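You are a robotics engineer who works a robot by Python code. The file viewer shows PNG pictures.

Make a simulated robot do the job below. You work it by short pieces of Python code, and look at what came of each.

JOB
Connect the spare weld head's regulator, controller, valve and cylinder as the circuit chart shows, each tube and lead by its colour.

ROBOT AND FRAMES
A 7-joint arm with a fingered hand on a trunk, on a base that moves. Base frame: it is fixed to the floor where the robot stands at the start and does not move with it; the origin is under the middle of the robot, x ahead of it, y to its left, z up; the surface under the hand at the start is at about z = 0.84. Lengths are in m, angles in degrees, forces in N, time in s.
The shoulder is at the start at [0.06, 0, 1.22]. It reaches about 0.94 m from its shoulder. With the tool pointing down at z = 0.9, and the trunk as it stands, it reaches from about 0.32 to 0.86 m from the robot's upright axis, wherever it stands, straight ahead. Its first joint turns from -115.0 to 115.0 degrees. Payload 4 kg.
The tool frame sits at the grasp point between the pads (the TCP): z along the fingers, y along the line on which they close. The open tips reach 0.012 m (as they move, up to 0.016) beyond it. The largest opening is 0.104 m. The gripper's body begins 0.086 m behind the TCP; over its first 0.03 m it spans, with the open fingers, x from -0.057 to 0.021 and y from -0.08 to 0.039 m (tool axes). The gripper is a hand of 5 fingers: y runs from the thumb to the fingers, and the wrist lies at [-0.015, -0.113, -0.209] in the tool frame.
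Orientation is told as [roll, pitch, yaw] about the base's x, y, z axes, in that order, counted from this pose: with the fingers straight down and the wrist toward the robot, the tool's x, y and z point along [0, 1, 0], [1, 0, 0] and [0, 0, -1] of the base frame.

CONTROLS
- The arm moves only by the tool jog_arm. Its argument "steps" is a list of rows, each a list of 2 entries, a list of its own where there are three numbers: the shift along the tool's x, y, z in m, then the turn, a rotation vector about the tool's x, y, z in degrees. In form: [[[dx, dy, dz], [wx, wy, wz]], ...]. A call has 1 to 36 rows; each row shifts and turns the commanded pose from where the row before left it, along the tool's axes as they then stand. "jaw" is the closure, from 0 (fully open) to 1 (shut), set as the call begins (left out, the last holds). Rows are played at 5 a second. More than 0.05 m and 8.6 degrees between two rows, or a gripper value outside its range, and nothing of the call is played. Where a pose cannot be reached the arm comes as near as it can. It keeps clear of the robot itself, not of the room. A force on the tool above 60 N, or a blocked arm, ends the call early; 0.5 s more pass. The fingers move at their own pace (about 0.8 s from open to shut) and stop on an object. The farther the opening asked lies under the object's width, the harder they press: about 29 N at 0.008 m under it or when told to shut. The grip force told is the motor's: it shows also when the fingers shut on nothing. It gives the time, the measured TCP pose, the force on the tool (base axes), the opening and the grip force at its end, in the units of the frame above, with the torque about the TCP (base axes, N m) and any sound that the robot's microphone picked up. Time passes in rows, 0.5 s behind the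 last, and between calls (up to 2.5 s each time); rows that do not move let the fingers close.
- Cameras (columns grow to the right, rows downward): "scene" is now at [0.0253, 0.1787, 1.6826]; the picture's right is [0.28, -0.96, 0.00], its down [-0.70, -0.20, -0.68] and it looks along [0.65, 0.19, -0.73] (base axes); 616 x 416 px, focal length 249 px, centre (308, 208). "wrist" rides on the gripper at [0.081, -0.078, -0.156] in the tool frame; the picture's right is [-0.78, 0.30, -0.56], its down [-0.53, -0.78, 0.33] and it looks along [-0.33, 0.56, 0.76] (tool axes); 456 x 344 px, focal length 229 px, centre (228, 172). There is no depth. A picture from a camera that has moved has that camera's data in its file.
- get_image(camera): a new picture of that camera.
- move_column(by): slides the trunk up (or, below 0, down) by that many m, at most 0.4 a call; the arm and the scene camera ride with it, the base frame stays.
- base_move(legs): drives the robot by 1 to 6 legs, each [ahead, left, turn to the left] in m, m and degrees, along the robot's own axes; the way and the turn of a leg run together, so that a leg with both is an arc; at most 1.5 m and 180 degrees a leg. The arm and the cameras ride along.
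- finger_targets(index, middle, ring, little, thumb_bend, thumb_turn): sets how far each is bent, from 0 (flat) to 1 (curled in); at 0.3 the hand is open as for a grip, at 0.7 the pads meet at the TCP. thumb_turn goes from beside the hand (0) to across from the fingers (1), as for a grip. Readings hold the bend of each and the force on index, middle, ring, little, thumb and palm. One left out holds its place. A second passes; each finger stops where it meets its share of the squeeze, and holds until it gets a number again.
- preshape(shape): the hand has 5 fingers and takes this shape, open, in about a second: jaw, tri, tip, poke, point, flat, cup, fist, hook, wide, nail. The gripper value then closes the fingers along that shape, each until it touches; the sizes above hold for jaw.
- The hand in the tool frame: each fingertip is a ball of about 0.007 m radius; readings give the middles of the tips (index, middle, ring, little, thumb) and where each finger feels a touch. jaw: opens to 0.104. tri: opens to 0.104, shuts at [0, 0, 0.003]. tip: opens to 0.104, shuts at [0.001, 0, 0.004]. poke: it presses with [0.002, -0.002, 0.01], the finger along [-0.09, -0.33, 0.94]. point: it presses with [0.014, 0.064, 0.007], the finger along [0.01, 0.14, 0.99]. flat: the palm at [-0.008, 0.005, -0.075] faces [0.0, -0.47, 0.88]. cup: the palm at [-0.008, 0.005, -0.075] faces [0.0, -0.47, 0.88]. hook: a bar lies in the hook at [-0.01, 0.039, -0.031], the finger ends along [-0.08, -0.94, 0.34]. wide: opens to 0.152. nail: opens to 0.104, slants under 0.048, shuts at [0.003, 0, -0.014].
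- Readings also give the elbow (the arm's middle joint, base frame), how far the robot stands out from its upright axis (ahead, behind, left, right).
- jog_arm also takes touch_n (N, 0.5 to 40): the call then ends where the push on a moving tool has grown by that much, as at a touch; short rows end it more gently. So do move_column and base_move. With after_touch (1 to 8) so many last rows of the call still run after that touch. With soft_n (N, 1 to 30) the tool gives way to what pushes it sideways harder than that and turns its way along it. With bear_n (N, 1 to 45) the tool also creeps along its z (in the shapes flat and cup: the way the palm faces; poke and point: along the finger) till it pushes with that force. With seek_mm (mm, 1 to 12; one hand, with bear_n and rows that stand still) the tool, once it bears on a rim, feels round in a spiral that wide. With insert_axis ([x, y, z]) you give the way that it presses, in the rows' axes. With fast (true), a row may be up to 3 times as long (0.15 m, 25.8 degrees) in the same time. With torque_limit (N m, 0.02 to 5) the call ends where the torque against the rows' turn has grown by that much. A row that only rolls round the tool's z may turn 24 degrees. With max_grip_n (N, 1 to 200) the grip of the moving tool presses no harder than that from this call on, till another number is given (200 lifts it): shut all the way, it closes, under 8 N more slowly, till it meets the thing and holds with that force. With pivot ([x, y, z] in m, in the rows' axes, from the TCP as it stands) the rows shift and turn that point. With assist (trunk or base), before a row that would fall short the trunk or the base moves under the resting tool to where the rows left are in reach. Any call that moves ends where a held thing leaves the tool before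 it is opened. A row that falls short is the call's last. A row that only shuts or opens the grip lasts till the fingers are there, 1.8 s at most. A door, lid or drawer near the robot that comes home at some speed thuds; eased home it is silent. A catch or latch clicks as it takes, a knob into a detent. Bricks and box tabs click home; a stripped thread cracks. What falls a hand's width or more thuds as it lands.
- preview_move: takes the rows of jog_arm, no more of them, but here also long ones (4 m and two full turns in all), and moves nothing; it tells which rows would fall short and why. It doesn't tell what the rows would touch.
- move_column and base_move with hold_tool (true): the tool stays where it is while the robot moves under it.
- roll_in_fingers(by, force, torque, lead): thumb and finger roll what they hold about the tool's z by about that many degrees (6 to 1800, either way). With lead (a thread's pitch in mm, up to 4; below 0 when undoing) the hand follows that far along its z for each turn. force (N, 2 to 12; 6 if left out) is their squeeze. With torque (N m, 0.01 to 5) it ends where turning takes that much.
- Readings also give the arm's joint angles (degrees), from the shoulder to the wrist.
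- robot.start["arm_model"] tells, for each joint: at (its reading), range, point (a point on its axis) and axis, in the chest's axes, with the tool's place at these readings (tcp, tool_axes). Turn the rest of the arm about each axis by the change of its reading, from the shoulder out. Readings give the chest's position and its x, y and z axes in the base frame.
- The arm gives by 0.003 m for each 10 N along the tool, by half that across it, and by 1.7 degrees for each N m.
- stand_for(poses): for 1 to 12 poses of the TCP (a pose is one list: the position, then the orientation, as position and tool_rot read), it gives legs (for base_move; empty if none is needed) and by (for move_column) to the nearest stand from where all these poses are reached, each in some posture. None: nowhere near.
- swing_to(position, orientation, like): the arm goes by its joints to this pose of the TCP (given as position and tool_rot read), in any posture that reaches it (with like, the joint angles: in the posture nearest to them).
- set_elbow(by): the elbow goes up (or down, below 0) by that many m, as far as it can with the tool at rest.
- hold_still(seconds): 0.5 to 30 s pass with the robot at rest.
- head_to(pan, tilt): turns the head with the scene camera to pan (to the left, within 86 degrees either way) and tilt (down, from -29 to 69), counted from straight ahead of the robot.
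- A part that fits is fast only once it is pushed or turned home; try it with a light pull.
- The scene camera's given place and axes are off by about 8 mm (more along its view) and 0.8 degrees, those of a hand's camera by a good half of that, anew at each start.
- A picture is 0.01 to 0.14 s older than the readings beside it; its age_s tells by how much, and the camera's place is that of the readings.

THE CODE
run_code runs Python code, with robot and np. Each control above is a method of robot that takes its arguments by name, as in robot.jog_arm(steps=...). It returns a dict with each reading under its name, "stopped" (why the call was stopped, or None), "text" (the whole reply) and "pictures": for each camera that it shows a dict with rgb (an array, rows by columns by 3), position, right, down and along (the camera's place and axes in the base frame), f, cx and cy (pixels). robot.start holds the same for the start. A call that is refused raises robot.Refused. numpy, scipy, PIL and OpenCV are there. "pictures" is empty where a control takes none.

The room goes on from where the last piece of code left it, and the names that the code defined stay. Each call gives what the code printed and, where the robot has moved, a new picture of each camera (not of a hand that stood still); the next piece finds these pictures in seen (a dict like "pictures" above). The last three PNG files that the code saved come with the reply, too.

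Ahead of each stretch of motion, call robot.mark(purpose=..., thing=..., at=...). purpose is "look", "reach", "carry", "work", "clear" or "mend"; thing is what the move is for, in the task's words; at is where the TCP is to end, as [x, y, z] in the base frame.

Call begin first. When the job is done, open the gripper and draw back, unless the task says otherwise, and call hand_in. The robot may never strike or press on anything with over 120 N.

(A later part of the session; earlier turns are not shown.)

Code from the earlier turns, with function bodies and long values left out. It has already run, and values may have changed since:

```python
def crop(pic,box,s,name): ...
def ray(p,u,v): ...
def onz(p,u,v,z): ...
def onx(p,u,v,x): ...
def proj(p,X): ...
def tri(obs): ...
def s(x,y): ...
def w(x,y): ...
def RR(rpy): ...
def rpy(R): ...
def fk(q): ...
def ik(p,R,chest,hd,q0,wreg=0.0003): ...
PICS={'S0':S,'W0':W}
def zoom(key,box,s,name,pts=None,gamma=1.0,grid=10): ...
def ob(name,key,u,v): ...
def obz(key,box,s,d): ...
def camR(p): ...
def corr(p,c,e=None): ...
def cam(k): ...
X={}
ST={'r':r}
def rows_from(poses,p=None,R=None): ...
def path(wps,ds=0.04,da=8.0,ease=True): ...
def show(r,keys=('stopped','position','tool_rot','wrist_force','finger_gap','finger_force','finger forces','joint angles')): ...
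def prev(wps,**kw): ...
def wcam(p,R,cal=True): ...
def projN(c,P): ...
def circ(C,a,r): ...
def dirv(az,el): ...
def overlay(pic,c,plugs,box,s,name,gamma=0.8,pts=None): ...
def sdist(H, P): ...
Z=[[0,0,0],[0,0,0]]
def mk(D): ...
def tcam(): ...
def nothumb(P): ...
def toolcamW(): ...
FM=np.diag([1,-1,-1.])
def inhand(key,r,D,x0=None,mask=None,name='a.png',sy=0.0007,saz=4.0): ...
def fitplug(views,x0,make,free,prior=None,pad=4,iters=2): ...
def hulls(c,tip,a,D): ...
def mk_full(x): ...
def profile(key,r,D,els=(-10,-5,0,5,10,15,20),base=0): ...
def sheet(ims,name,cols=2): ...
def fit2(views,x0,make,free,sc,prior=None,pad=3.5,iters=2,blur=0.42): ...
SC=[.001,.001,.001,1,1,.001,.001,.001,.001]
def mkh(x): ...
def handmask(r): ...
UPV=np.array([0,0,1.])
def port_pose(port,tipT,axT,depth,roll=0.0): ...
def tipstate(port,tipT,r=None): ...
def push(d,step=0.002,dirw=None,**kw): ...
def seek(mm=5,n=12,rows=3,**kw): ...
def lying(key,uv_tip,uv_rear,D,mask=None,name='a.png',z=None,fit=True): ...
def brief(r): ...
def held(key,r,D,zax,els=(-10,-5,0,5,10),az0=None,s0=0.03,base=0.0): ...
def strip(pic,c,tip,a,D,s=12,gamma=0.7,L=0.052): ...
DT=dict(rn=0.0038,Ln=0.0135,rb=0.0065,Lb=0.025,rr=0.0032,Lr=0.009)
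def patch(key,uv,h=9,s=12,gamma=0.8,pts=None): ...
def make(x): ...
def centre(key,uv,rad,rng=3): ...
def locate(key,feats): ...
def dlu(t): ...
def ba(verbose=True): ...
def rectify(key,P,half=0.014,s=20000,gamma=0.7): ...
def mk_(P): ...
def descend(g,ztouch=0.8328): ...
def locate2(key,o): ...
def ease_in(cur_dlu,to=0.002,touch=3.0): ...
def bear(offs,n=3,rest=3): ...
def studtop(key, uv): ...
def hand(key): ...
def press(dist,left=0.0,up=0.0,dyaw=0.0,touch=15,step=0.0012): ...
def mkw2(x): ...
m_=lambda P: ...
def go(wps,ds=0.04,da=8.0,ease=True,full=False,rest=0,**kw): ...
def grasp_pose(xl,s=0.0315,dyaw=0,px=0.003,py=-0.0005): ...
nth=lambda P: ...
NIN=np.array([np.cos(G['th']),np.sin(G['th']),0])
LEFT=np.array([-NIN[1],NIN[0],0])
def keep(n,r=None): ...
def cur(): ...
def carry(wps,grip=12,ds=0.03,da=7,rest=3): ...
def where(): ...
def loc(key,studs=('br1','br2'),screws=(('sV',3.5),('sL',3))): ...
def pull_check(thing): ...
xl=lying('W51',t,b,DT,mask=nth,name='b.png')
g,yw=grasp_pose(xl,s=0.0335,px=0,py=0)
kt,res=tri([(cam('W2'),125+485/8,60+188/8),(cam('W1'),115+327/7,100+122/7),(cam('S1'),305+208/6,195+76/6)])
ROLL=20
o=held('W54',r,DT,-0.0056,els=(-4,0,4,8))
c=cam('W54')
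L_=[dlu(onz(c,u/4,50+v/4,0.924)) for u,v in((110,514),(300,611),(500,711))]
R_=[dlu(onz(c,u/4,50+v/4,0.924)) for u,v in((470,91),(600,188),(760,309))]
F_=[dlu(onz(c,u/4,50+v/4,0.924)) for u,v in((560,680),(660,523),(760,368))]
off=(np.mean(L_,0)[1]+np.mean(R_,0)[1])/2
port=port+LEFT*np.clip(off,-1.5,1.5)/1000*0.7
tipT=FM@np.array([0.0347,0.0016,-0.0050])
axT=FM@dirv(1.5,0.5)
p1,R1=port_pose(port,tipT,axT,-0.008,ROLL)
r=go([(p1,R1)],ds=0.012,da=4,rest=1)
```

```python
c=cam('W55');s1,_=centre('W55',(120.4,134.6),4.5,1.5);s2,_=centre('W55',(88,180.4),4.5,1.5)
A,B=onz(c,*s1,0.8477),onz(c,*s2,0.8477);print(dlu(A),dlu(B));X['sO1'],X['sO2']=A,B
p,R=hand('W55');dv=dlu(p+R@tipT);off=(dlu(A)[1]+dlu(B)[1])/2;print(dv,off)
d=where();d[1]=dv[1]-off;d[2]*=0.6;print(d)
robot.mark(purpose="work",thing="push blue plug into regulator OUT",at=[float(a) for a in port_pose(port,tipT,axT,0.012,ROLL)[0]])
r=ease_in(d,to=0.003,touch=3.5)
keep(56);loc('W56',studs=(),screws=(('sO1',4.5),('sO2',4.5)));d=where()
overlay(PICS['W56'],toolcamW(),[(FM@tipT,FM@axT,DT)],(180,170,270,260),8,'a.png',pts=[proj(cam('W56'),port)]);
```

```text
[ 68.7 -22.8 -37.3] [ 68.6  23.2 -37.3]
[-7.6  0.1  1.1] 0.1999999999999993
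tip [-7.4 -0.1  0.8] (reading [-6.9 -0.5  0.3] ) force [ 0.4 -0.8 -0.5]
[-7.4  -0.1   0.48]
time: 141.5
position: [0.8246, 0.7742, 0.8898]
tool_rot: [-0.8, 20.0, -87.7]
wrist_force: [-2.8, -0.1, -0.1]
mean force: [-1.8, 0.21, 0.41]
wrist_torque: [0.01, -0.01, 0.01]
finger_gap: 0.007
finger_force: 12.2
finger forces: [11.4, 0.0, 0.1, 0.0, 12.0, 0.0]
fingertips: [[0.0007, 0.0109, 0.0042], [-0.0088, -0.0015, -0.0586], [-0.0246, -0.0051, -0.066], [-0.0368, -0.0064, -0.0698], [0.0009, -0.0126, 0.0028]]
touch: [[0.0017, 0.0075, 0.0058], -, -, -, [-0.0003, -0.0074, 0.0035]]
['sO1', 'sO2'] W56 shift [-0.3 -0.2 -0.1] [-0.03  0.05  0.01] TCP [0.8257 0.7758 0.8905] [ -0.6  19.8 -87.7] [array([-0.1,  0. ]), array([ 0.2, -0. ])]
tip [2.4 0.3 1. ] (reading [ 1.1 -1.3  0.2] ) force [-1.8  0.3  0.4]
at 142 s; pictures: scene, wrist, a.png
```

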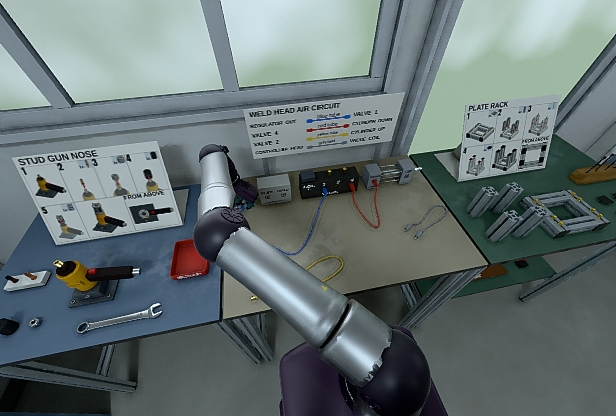

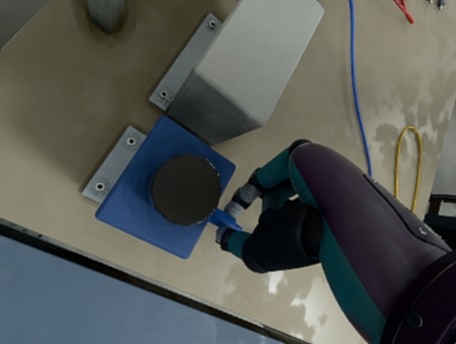

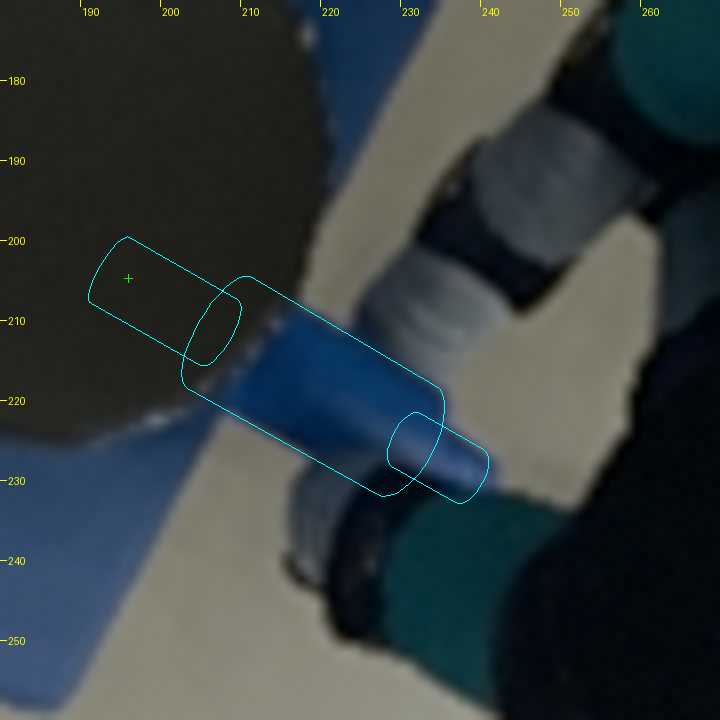

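```python
def home(k,locf,name,half=0.009,full=10,grip=20,t2=17,left=0.0,up=0.0):
    r=press(half,left=left,up=up,touch=8);snap='heard' in r['text']
    keep(k);locf('W%d'%k);d=where()
    ims=[overlay(PICS['W%d'%k],toolcamW(),[(FM@tipT,FM@axT,D_)],(190,170,280,260),7,None)]
    if not snap and d[0]>5.5 and r['finger_gap']>0.003:
        p,R=cur();F=np.array(r.get('mean force') or r['wrist_force'])
        corr_=(LEFT*np.clip(F@LEFT*0.4,-1,1)+UPV*np.clip(F[2]*0.4,-1,1))/1000
        r=brief(robot.jog_arm(steps=rows_from([(p+corr_/2,R),(p+corr_,R)])+rows_from([(p+NIN*0.001*i,R) for i in range(1,full+1)])+[Z]*2,max_grip_n=grip,touch_n=t2));snap='heard' in r['text']
        keep(k+1);locf('W%d'%(k+1));d=where()
    if snap:
        p,R=cur();F=np.array(r.get('mean force') or r['wrist_force'])@NIN
        robot.mark(purpose="work",thing="light pull on the "+name,at=[float(a) for a in p-NIN*0.004])
        r=push(-0.0006*(4.5-F),step=0.0025,rest=2)
        keep(k+2);locf('W%d'%(k+2));d=where()
        ims.append(overlay(PICS['W%d'%(k+2)],cam('W%d'%(k+2)),[(port+NIN*(D_['Ln']-0.001),NIN,D_)],(190,170,280,260),7,None))
    sheet(ims,'a.png');return r,snap
D_=DT
r,snap=home(57,lambda k:loc(k,studs=(),screws=(('sO1',4.5),('sO2',4.5))),"blue plug in regulator OUT",left=0.0003);print(snap)
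```

```text
time: 143.9
position: [0.8332, 0.7752, 0.8901]
tool_rot: [-0.9, 19.8, -87.8]
wrist_force: [-7.3, -1.4, 0.2]
mean force: [-6.72, -1.05, -0.28]
wrist_torque: [0.01, 0.01, 0.03]
finger_gap: 0.0077
finger_force: 11.8
finger forces: [11.7, 0.0, 0.2, 0.0, 11.7, 0.0]
fingertips: [[0.0007, 0.0109, 0.0042], [-0.0088, -0.0015, -0.0586], [-0.0246, -0.0051, -0.066], [-0.0368, -0.0064, -0.0698], [-0.001, -0.0118, 0.003]]
touch: [[0.0003, 0.0073, 0.0049], -, -, -, [-0.0002, -0.0061, 0.0033]]
['sO2'] W57 shift [-0.1  0.2  0. ] [0.02 0.01 0.  ] TCP [0.8324 0.7761 0.8908] [ -0.9  19.8 -87.7] [array([-0.,  0.])]
tip [9.  0.1 1.1] (reading [ 9.8 -0.9  0.4] ) force [-6.8 -0.6 -0.3]
time: 146.9
position: [0.8383, 0.7756, 0.8905]
tool_rot: [-1.2, 19.9, -87.8]
wrist_force: [-16.7, -0.2, 1.6]
mean force: [-17.02, -0.65, 1.67]
wrist_torque: [0.0, 0.04, 0.02]
finger_gap: 0.0054
finger_force: 19.5
finger forces: [18.0, 0.0, 0.0, 0.1, 19.3, 0.0]
fingertips: [[0.0007, 0.0109, 0.0042], [-0.0088, -0.0015, -0.0586], [-0.0246, -0.0051, -0.066], [-0.0368, -0.0064, -0.0698], [-0.0011, -0.009, 0.0034]]
touch: [[-0.0001, 0.0069, 0.0042], -, -, -, [-0.0012, -0.006, 0.0041]]
heard: snap
['sO2'] W58 shift [-0.5 -0.1  0. ] [-0.02  0.06  0.  ] TCP [0.8391 0.7769 0.8904] [ -1.3  19.9 -87.9] [array([0.1, 0. ])]
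tip [15.7  0.4  0.5] (reading [14.9 -0.8  0.7] ) force [-17.    0.5   1.7]
time: 148.4
position: [0.8345, 0.7756, 0.8915]
tool_rot: [-0.3, 20.0, -87.4]
wrist_force: [6.3, 3.4, 0.7]
mean force: [5.17, 3.16, 0.09]
wrist_torque: [0.05, -0.07, 0.11]
finger_gap: 0.0059
finger_force: 19.9
finger forces: [17.3, 0.1, 0.0, 0.0, 20.6, 0.0]
fingertips: [[0.0005, 0.0107, 0.0035], [-0.0088, -0.0015, -0.0586], [-0.0246, -0.0051, -0.066], [-0.0368, -0.0064, -0.0698], [0.0024, -0.0109, 0.0024]]
touch: [[0.0007, 0.007, 0.0052], -, -, -, [0.0027, -0.0074, 0.0039]]
['sO1', 'sO2'] W59 shift [ 0.3 -0.1 -0. ] [-0.01 -0.04  0.  ] TCP [0.8346 0.7766 0.8907] [ -0.2  19.8 -87.3] [array([-0.,  0.]), array([-0. , -0.1])]
tip [11.3  0.6  1.4] (reading [11.1 -0.4  2.2] ) force [5.4 2.8 0.1]
True
at 148 s; pictures: scene, wrist, a.png
```

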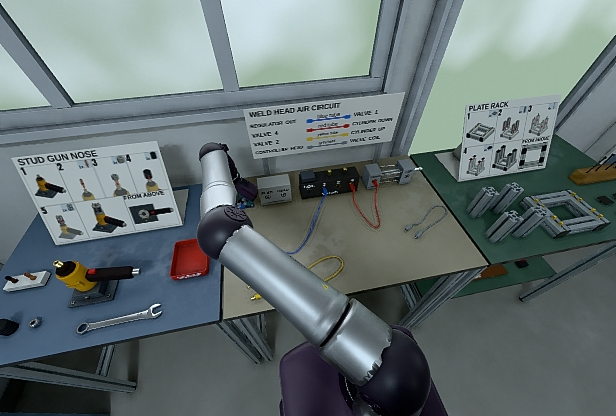

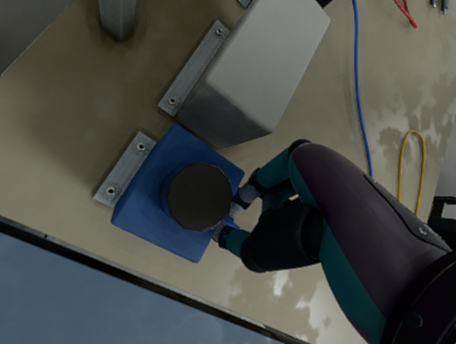

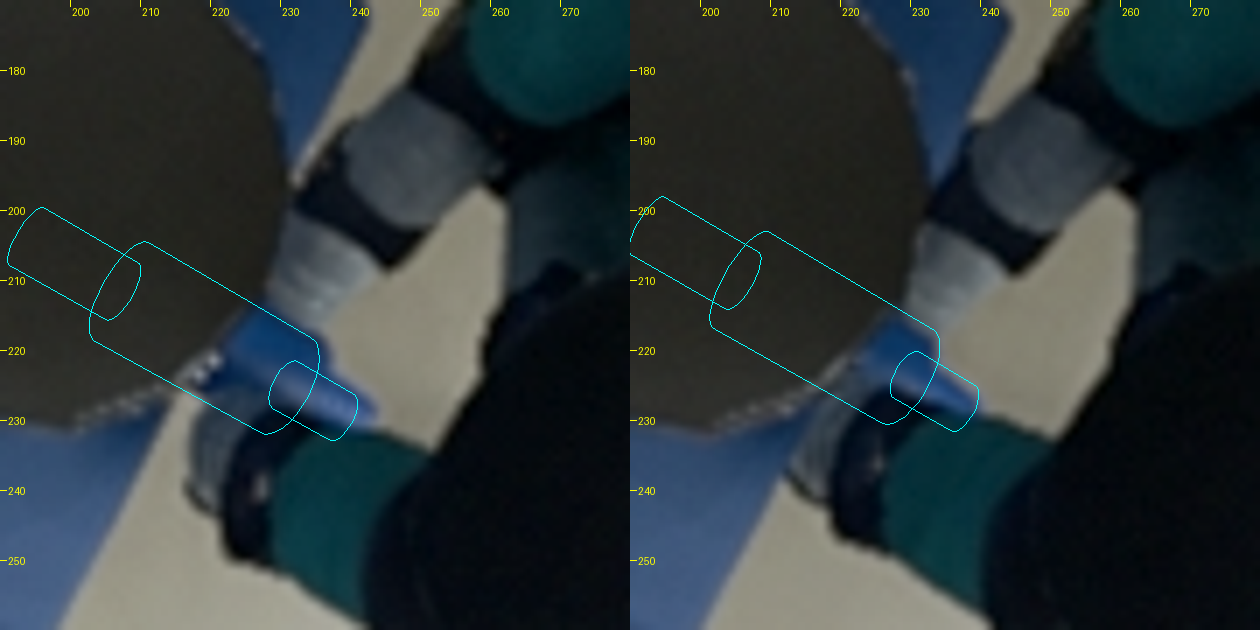

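```python
for k,uvs in(('S59',[(405.5,229.5),(410.5,225.5),(415,238),(422,231)]),('S55',[(322,200),(316,230),(308,250),(298,257),(280,252),(260,243),(247,232),(378,225),(365,218)])):
    print([onz(cam(k),*uv,0.845).round(3) for uv in uvs])
g1=onz(cam('W0'),598/4,696/4,0.8455);g1b=onz(cam('W0'),680/4,697/4,0.8455);print(g1,g1b)
xl=np.r_[g1,np.degrees(np.arctan2(*(g1-g1b)[[1,0]])),0];print(xl)
g,yw=grasp_pose(xl,s=0.031,px=0,py=0)
robot.mark(purpose="clear",thing="blue plug in regulator OUT",at=[0.79,0.75,0.94])
r=robot.jog_arm(steps=[Z],jaw=0.77);ST['r']=r;show(r)
p,R=cur()
robot.mark(purpose="reach",thing="grey lead's first plug",at=[float(g[0]),float(g[1]),0.853])
r=go([(p+[-0.008,0,0.022],R),([0.78,0.73,0.945],[0,10,-72]),([0.69,0.45,0.98],[0,0,-15]),([g[0]-0.005,g[1]+0.03,0.925],[0,0,yw-5]),([g[0],g[1],0.885],[0,0,yw])],ds=0.045,rest=2)
keep(60)
overlay(PICS['W60'],cam('W60'),[mk(DT)(xl)],(130,170,270,300),8,'a.png');
```

```text
[array([0.675, 0.206, 0.845]), array([0.689, 0.181, 0.845]), array([0.636, 0.187, 0.845]), array([0.661, 0.15 , 0.845])]
[array([0.855, 0.477, 0.845]), array([0.715, 0.522, 0.845]), array([0.638, 0.561, 0.845]), array([0.616, 0.597, 0.845]), array([0.643, 0.655, 0.845]), array([0.688, 0.721, 0.845]), array([0.74 , 0.767, 0.845]), array([0.707, 0.296, 0.845]), array([0.744, 0.334, 0.845])]
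[0.6663 0.2126 0.8455] [0.691  0.1759 0.8455]
[  0.6663   0.2126   0.8455 123.9617   0.    ]
stopped: None | position: [0.835, 0.7766, 0.8918] | tool_rot: [-0.3, 19.9, -87.1] | wrist_force: [-1.1, -0.2, 0.8] | finger_gap: 0.0261 | finger_force: 0.1 | finger forces: [0.1, 0.0, 0.0, 0.0, 0.1, 0.0] | joint angles: [-41.7, 76.7, -53.6, 40.3, 36.2, 82.3, 103.8]
20 rows stopped: None | position: [0.6741, 0.1867, 0.8847] | tool_rot: [0.2, 0.5, 33.6] | wrist_force: [0.7, -0.3, 0.3] | finger_gap: 0.0261 | finger_force: 0.0 | finger forces: [0.0, 0.0, 0.0, 0.0, 0.0, 0.1] | joint angles: [73.6, 53.4, 32.4, 88.3, 17.0, 39.6, -95.9]
at 157 s; pictures: scene, wrist, a.png
```

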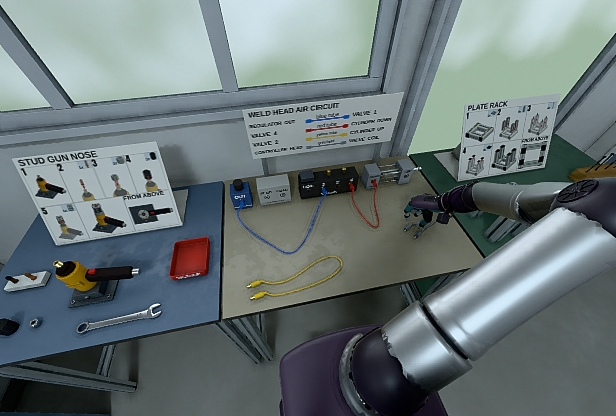

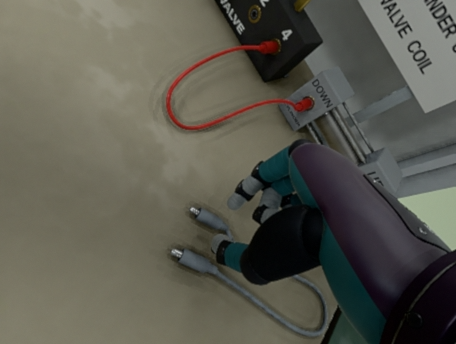

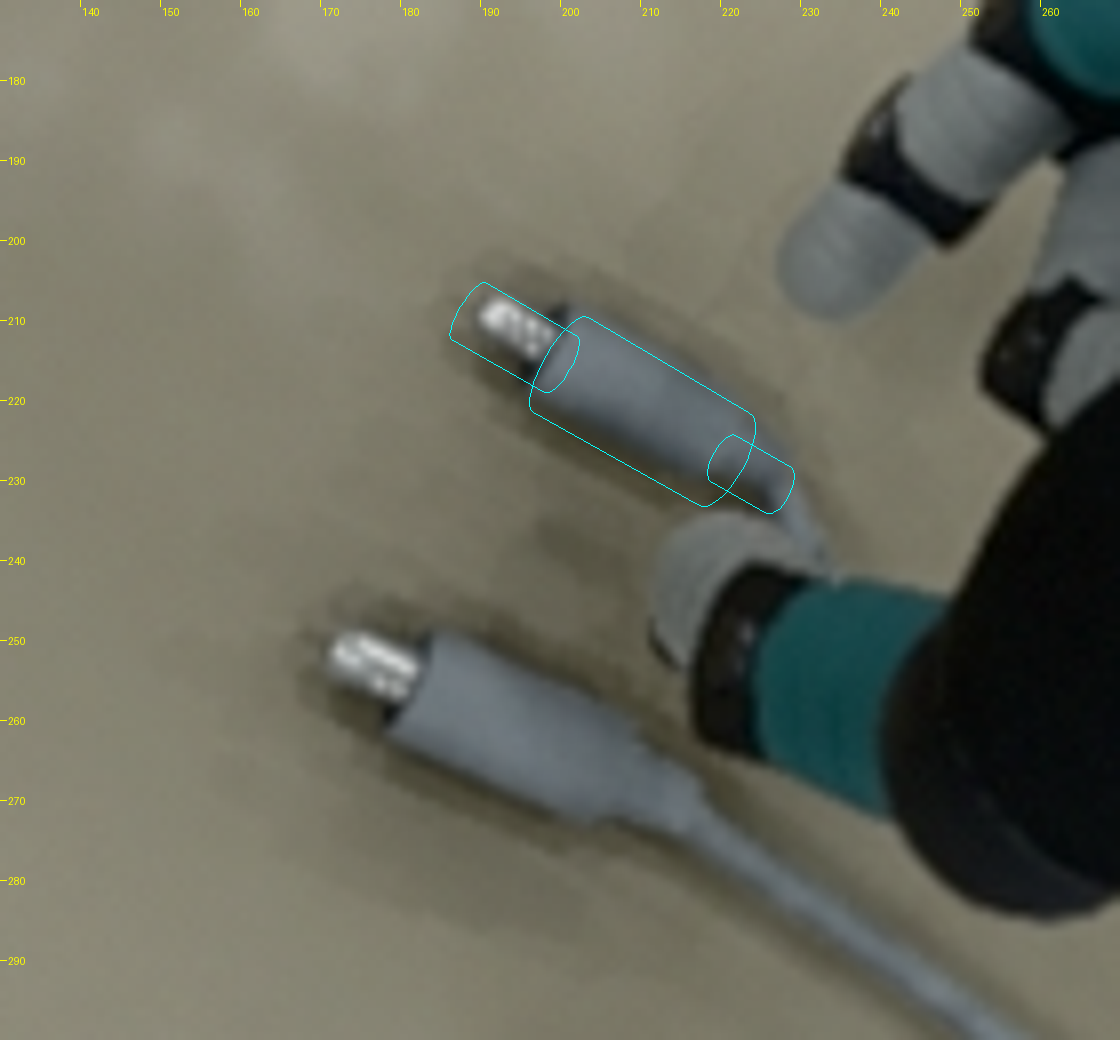

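```python
def mkg(x): return x[:3],dirv(x[3],x[4]),dict(rn=x[5],Ln=x[6],rb=x[7],Lb=x[8],rr=0.003,Lr=0.011)
c=cam('W60');ims=[];GX=[]
for t,b in(((190,208.7),(229,231.5)),((171,251),(217,271.5))):
    T,B=onz(c,*t,0.8457),onz(c,*b,0.8457);x=np.r_[T,np.degrees(np.arctan2(*(T-B)[[1,0]])),0,0.003,0.009,0.0056,0.025]
    print(x,np.linalg.norm(T-B))
    x2,cst=fit2([(PICS['W60'],c,lambda P:np.hypot(P[:,0]-221,P[:,1]-244)>11.5)],x,mkg,[0,1,3,6,7,8],SC);print(x2,cst);GX.append(x2)
    ims.append(strip(PICS['W60'],c,*mkg(x2),s=14,gamma=0.6))
sheet(ims,'a.png',1)
print([onz(c,*uv,0.843).round(3) for uv in((217,272),(255,300),(290,326),(315,333),(326,315),(318,290),(297,276),(231,237))])
zoom('W0',(140,160,245,210),11,'b.png',gamma=0.8);
```

```text
[  0.6676   0.2121   0.8457 123.7636   0.       0.003    0.009    0.0056   0.025 ] 0.048097449614232915
[  0.6686   0.2106   0.8457 125.1787   0.       0.003    0.0081   0.0062   0.0332] 529.2669164596356
[  0.6332   0.1887   0.8457 125.8519   0.       0.003    0.009    0.0056   0.025 ] 0.049006798686997394
[  0.6346   0.1871   0.8457 125.7487   0.       0.003    0.0095   0.0057   0.0248] 527.9429761723142
[array([0.663, 0.148, 0.843]), array([0.685, 0.101, 0.843]), array([0.708, 0.053, 0.843]), array([0.733, 0.022, 0.843]), array([0.762, 0.021, 0.843]), array([0.77 , 0.048, 0.843]), array([0.75 , 0.081, 0.843]), array([0.695, 0.166, 0.843])]
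at 157 s; pictures: a.png, b.png
```

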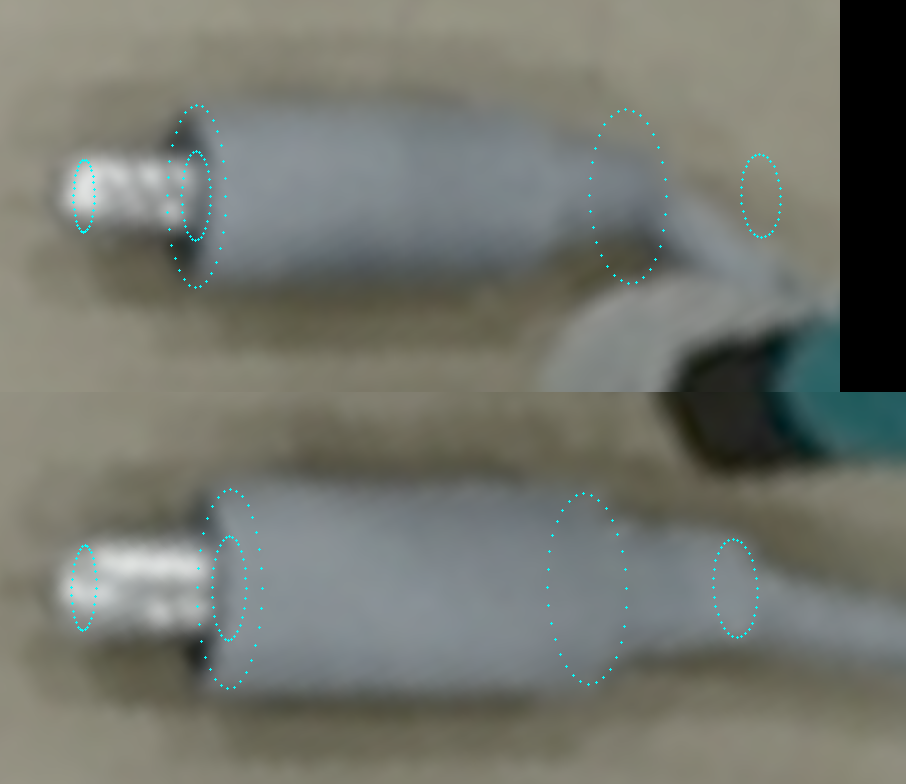

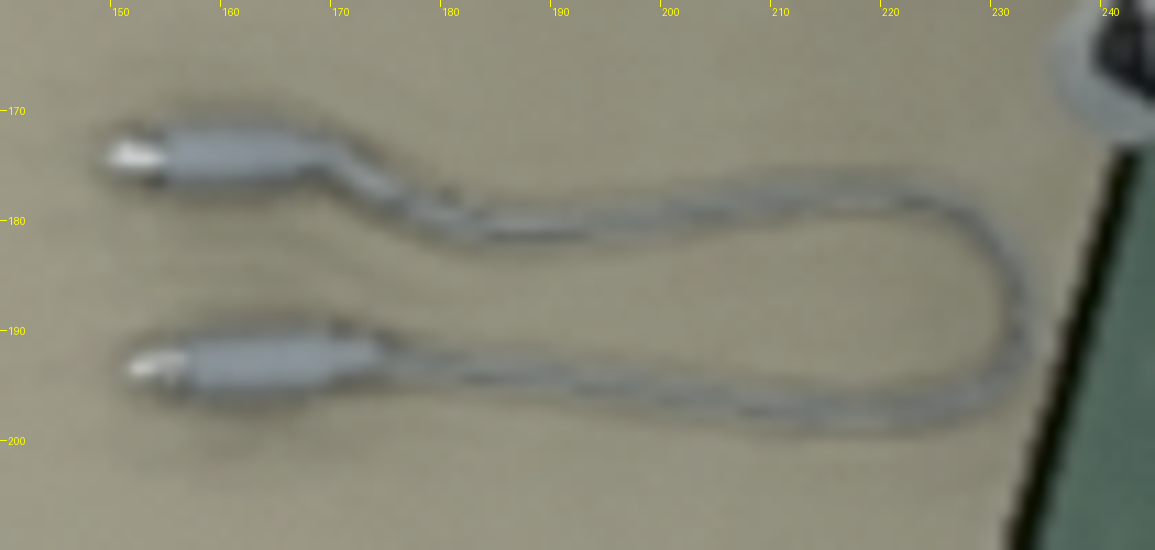

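```python
DG=dict(rn=0.0029,Ln=0.010,rb=0.0059,Lb=0.026,rr=0.0037,Lr=0.011)
x,cst=fit2([(PICS['W60'],c,lambda P:np.hypot(P[:,0]-221,P[:,1]-244)>11.5)],[0.6676,0.2121,0.846,124.5,0],mk(DG),[0,1,3],SC);print(x,cst);xl=x
strip(PICS['W60'],c,*mk(DG)(x),s=14,gamma=0.6).save('b.png')
g,yw=grasp_pose(xl,s=0.0285,px=0,py=0);print(g,yw,cur()[0])
r=go([([g[0],g[1],0.868],[0,0,yw])],ds=0.008,rest=0,jaw=0.77)
keep(61)
overlay(PICS['W61'],cam('W61'),[mk(DG)(xl)],(170,180,270,270),8,'a.png');print(cur()[0]-g)
```

```text
[  0.6685   0.211    0.846  124.3588   0.    ] 536.3751173293687
[0.6846 0.1875 0.846 ] 34.35876472334023 [0.6749 0.187  0.8849]
4 rows stopped: None | position: [0.683, 0.1857, 0.8677] | tool_rot: [0.0, 0.1, 34.0] | wrist_force: [0.3, 0.1, -0.8] | finger_gap: 0.0261 | finger_force: 0.1 | finger forces: [0.1, 0.0, 0.1, 0.0, 0.0, 0.0] | joint angles: [72.5, 56.3, 32.3, 86.5, 16.6, 38.5, -96.7]
[-0.0006 -0.0006  0.0221]
at 158 s; pictures: scene, wrist, b.png, a.png
```

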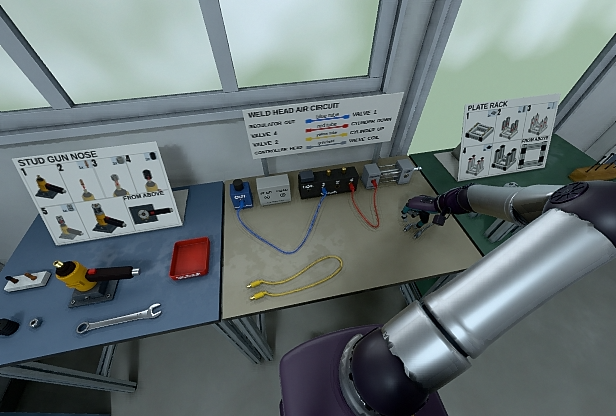

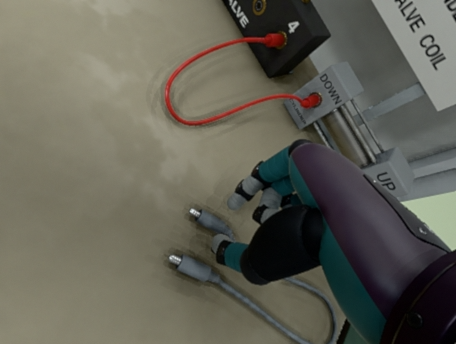

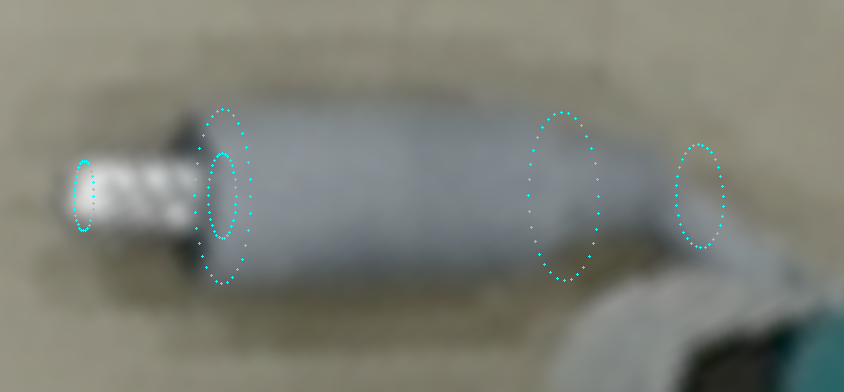

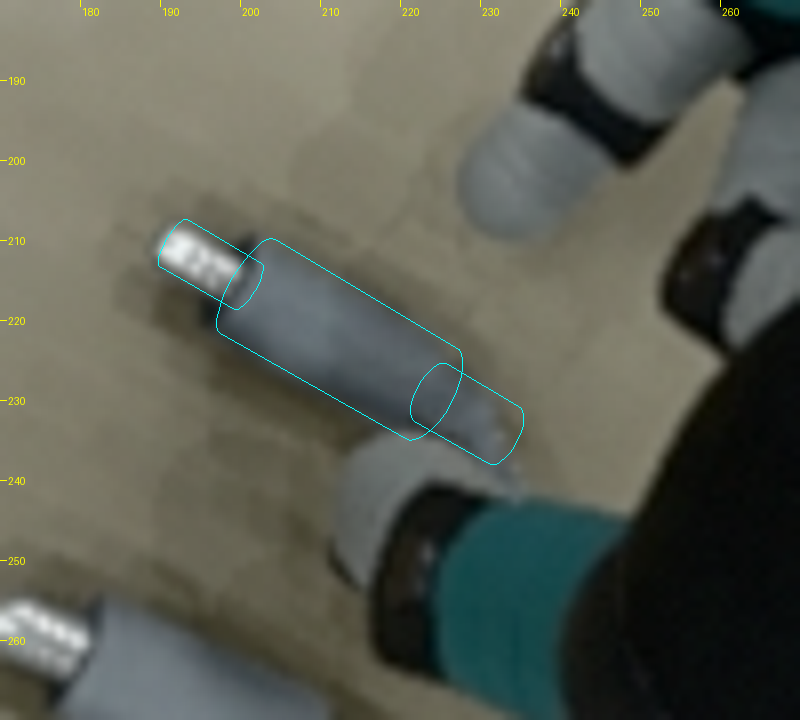

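```python
DG=dict(rn=0.0029,Ln=0.009,rb=0.0059,Lb=0.0255,rr=0.0037,Lr=0.010)
xl[:3]+=dirv(xl[3],0)*0.001
g,yw=grasp_pose(xl,s=0.0275,px=0,py=0)
r=descend(g,ztouch=0.8525);keep(62);print('off',(cur()[0]-g)[:2],cur()[0][2])
if abs(cur()[0][2]-0.8525)<0.0025:
    r=brief(robot.jog_arm(steps=[Z]*2,jaw=1.0,max_grip_n=7,bear_n=3))
keep(63);print(cur()[0])
sheet([overlay(PICS[k],cam(k),[mk(DG)(xl)],(170,180,270,270),7,None) for k in('W62','W63')],'a.png')
```

```text
time: 160.2
position: [0.6833, 0.1889, 0.8521]
tool_rot: [0.0, 0.1, 34.0]
wrist_force: [0.5, 0.5, 1.4]
wrist_torque: [0.02, -0.04, 0.0]
finger_gap: 0.0262
finger_force: 0.0
finger forces: [0.6, 0.0, 0.0, 0.1, 0.0, 0.1]
fingertips: [[-0.0009, 0.0197, 0.0038], [-0.0068, -0.0043, -0.0482], [-0.025, -0.0071, -0.0564], [-0.0356, -0.0084, -0.0622], [0.0011, -0.0195, 0.0027]]
touch: [[0.0031, 0.0213, 0.0116], -, -, -, -]
stopped in row 7: the force on the tool changed by as much as was asked; the commanded pose now lies on the row's line, as far along as the tool got
off [0.0009 0.0004] 0.852183530786947
time: 162.5
position: [0.6831, 0.1884, 0.8522]
tool_rot: [-0.1, 0.1, 34.0]
wrist_force: [1.1, -1.0, 2.2]
mean force: [0.27, -0.56, 3.84]
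wrist_torque: [-0.01, -0.03, 0.0]
finger_gap: 0.0056
finger_force: 6.9
finger forces: [8.2, 0.0, 0.0, 0.1, 6.6, 0.0]
fingertips: [[0.0015, 0.0081, 0.0051], [-0.0079, -0.0025, -0.0576], [-0.0254, -0.0065, -0.0632], [-0.0378, -0.0062, -0.0698], [0.0, -0.0135, 0.0027]]
touch: [[0.0022, 0.004, 0.0062], -, -, -, [0.0007, -0.0082, 0.005]]
[0.6842 0.189  0.8523]
at 163 s; pictures: scene, wrist, a.png
```

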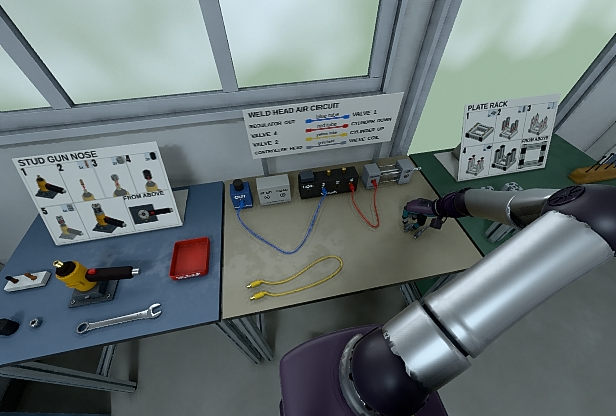

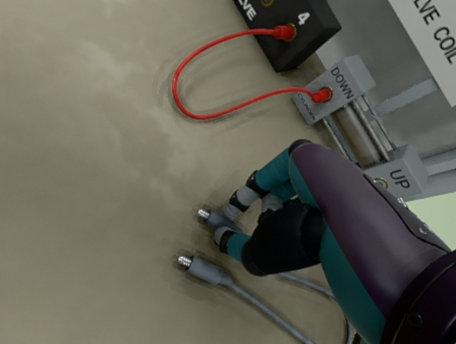

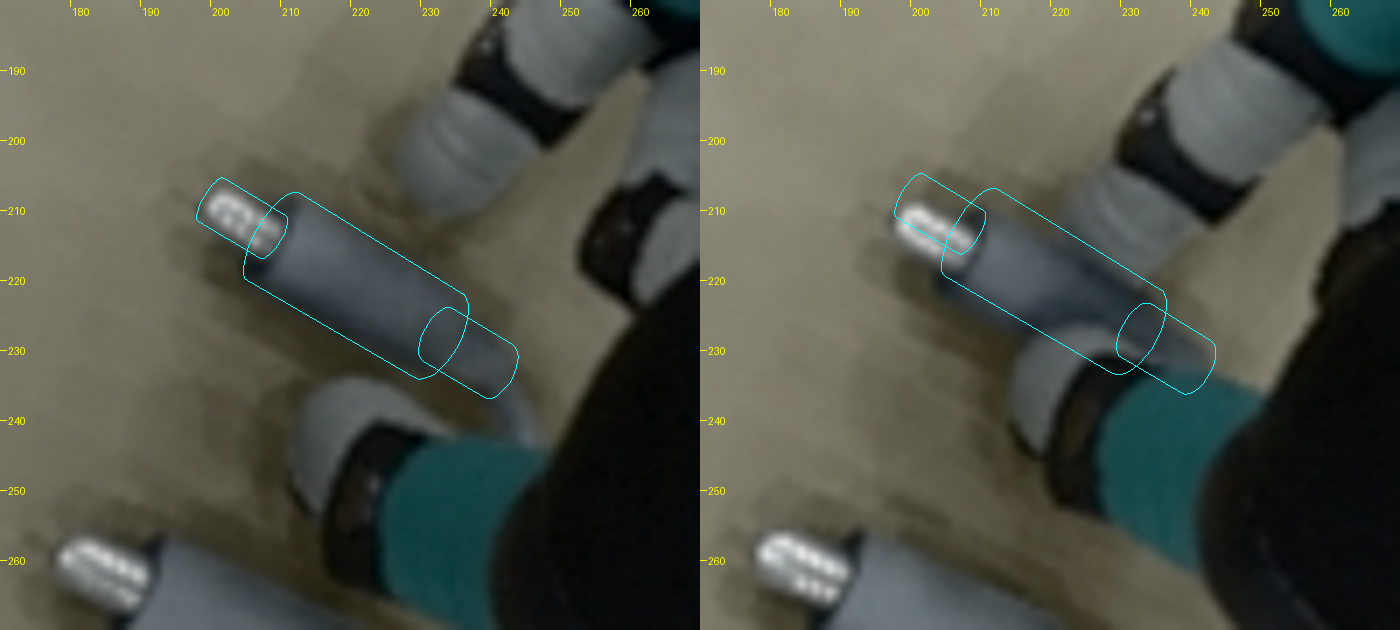

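```python
port=X['COIL'].copy();port[2]=0.885
tipT=FM@np.array([0.029,0.002,-0.0058]);axT=FM@dirv(1,0.5);D_=DG
p1,R1=port_pose(port,tipT,axT,-0.035)
up_=[([0.68,0.19,0.95],[0,0,30]),([0.675,0.20,1.15],[0,0,20]),([0.675,0.26,1.265],[0,0,10]),([0.70,0.50,1.275],[0,0,-10]),([0.735,0.69,1.26],[0,0,-25])]
dn_=[([0.74,0.685,1.19],[0,0,-35]),([0.75,0.60,1.04],[0,0,-60]),([0.775,0.53,0.925],[0,0,-82]),(p1,R1)]
P_=path(up_+dn_,ds=0.05,da=8);print(len(P_));print(robot.preview_move(steps=rows_from(P_))['text'])
```

```text
28
every row is in reach
fingertips at the last pose, as now bent (base frame): [[0.812, 0.513, 0.887], [0.802, 0.523, 0.95], [0.785, 0.525, 0.955], [0.773, 0.525, 0.961], [0.809, 0.534, 0.888]]
at 163 s; pictures: scene, wrist
```

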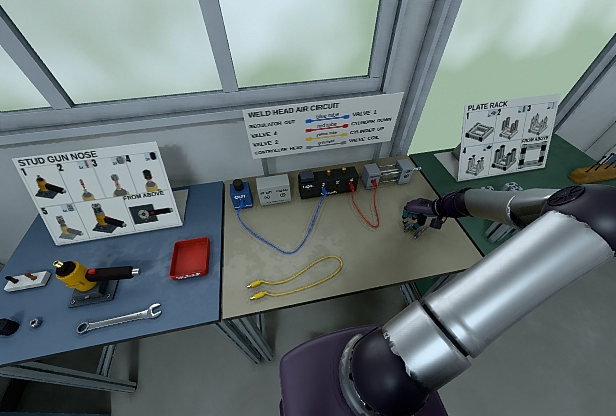

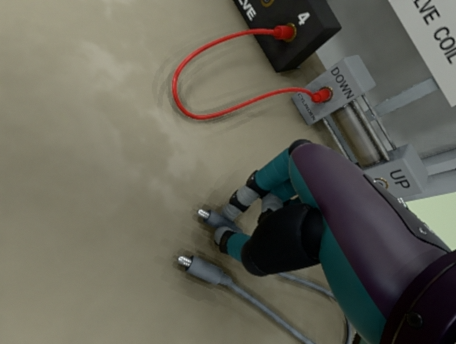

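```python
robot.mark(purpose="carry",thing="grey lead's first plug to valve COIL",at=[float(a) for a in p1])
r=carry(up_,ds=0.034,rest=1)
keep(64)
zoom('S64',(200,60,440,300),5,'a.png',gamma=0.7);
overlay(PICS['W64'],toolcamW(),[(FM@tipT,FM@axT,DG)],(150,150,300,344),5,'b.png');
```

```text
time: 169.5
position: [0.7316, 0.6892, 1.2615]
tool_rot: [0.1, -0.2, -24.9]
wrist_force: [-0.9, 1.0, 0.2]
wrist_torque: [0.01, 0.01, -0.01]
finger_gap: 0.0051
finger_force: 12.3
finger forces: [9.7, 0.0, 0.0, 0.0, 9.2, 0.0]
fingertips: [[0.0012, 0.0067, 0.0037], [-0.0082, -0.002, -0.0598], [-0.025, -0.0041, -0.065], [-0.0378, -0.0062, -0.0698], [-0.0004, -0.0122, 0.0034]]
touch: [[0.0009, 0.0023, 0.0055], -, -, -, [0.0009, -0.0087, 0.0048]]
at 170 s; pictures: scene, wrist, a.png, b.png
```

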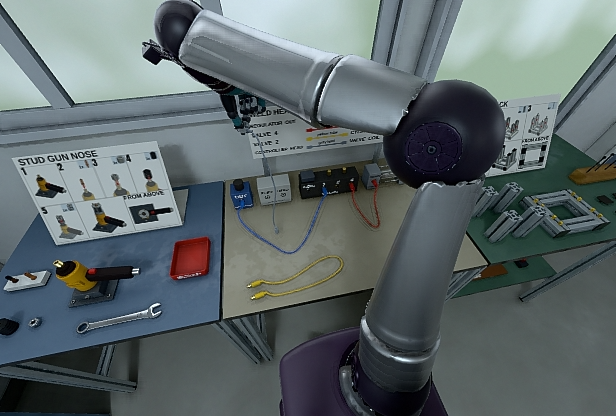

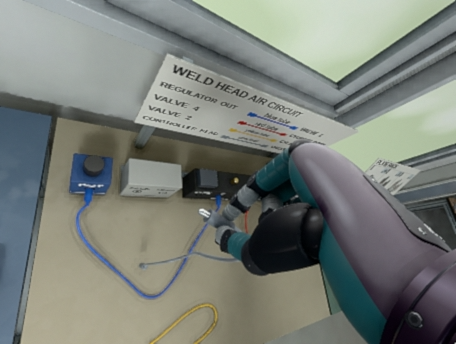

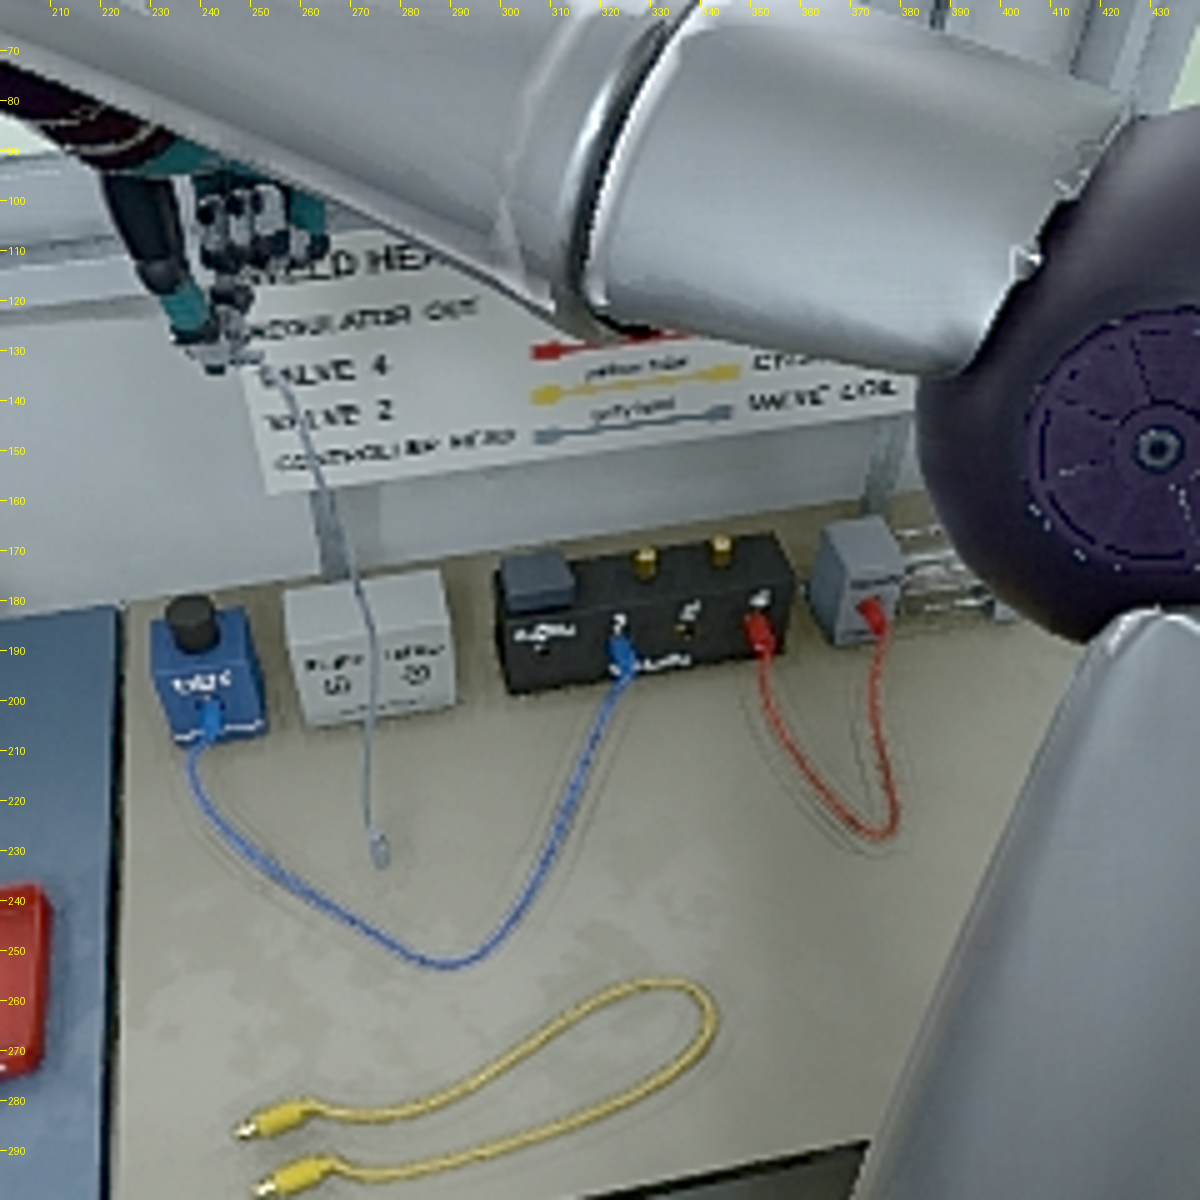

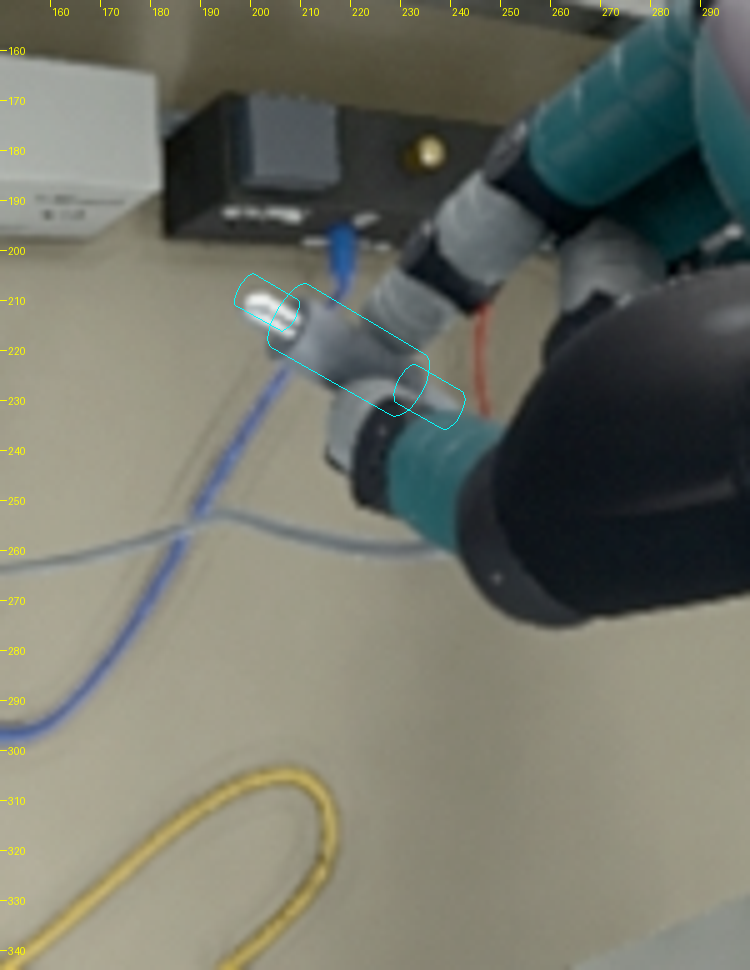

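```python
print(tri([(cam('S64'),276,231),(cam('W64'),142,266)]))
dn_=[([0.745,0.695,1.20],[0,0,-33]),([0.755,0.61,1.05],[0,0,-58]),([0.775,0.53,0.925],[0,0,-82]),(p1,R1)]
r=go(dn_,ds=0.03,rest=2,full=True)
keep(65);where()
zoom('S65',(220,140,400,280),6,'a.png',gamma=0.7);
overlay(PICS['W65'],toolcamW(),[(FM@tipT,FM@axT,DG)],(180,180,270,260),10,'b.png');
```

```text
(array([0.7028, 0.6606, 0.883 ]), [array([ 0., -0.]), array([-0.,  0.])])
time: 174.0
position: [0.8092, 0.5192, 0.8915]
tool_rot: [-0.5, 0.2, -87.3]
wrist_force: [0.0, -1.0, -0.2]
mean force: [0.47, 0.05, -0.24]
wrist_torque: [-0.03, 0.02, 0.01]
finger_gap: 0.0042
finger_force: 5.1
finger forces: [4.2, 0.1, 0.0, 0.0, 4.0, 0.0]
fingertips: [[0.0015, 0.0085, 0.0052], [-0.0084, -0.0034, -0.0539], [-0.0244, -0.0059, -0.0609], [-0.036, -0.0067, -0.0662], [0.0001, -0.0135, 0.0027]]
touch: [[0.0018, 0.0039, 0.0069], -, -, -, [0.0005, -0.0084, 0.005]]
tip [-35.5   0.1  -0.4] (reading [-36.9  -1.4   0.5] ) force [ 0.5  0.  -0.2]
at 174 s; pictures: scene, wrist, a.png, b.png
```

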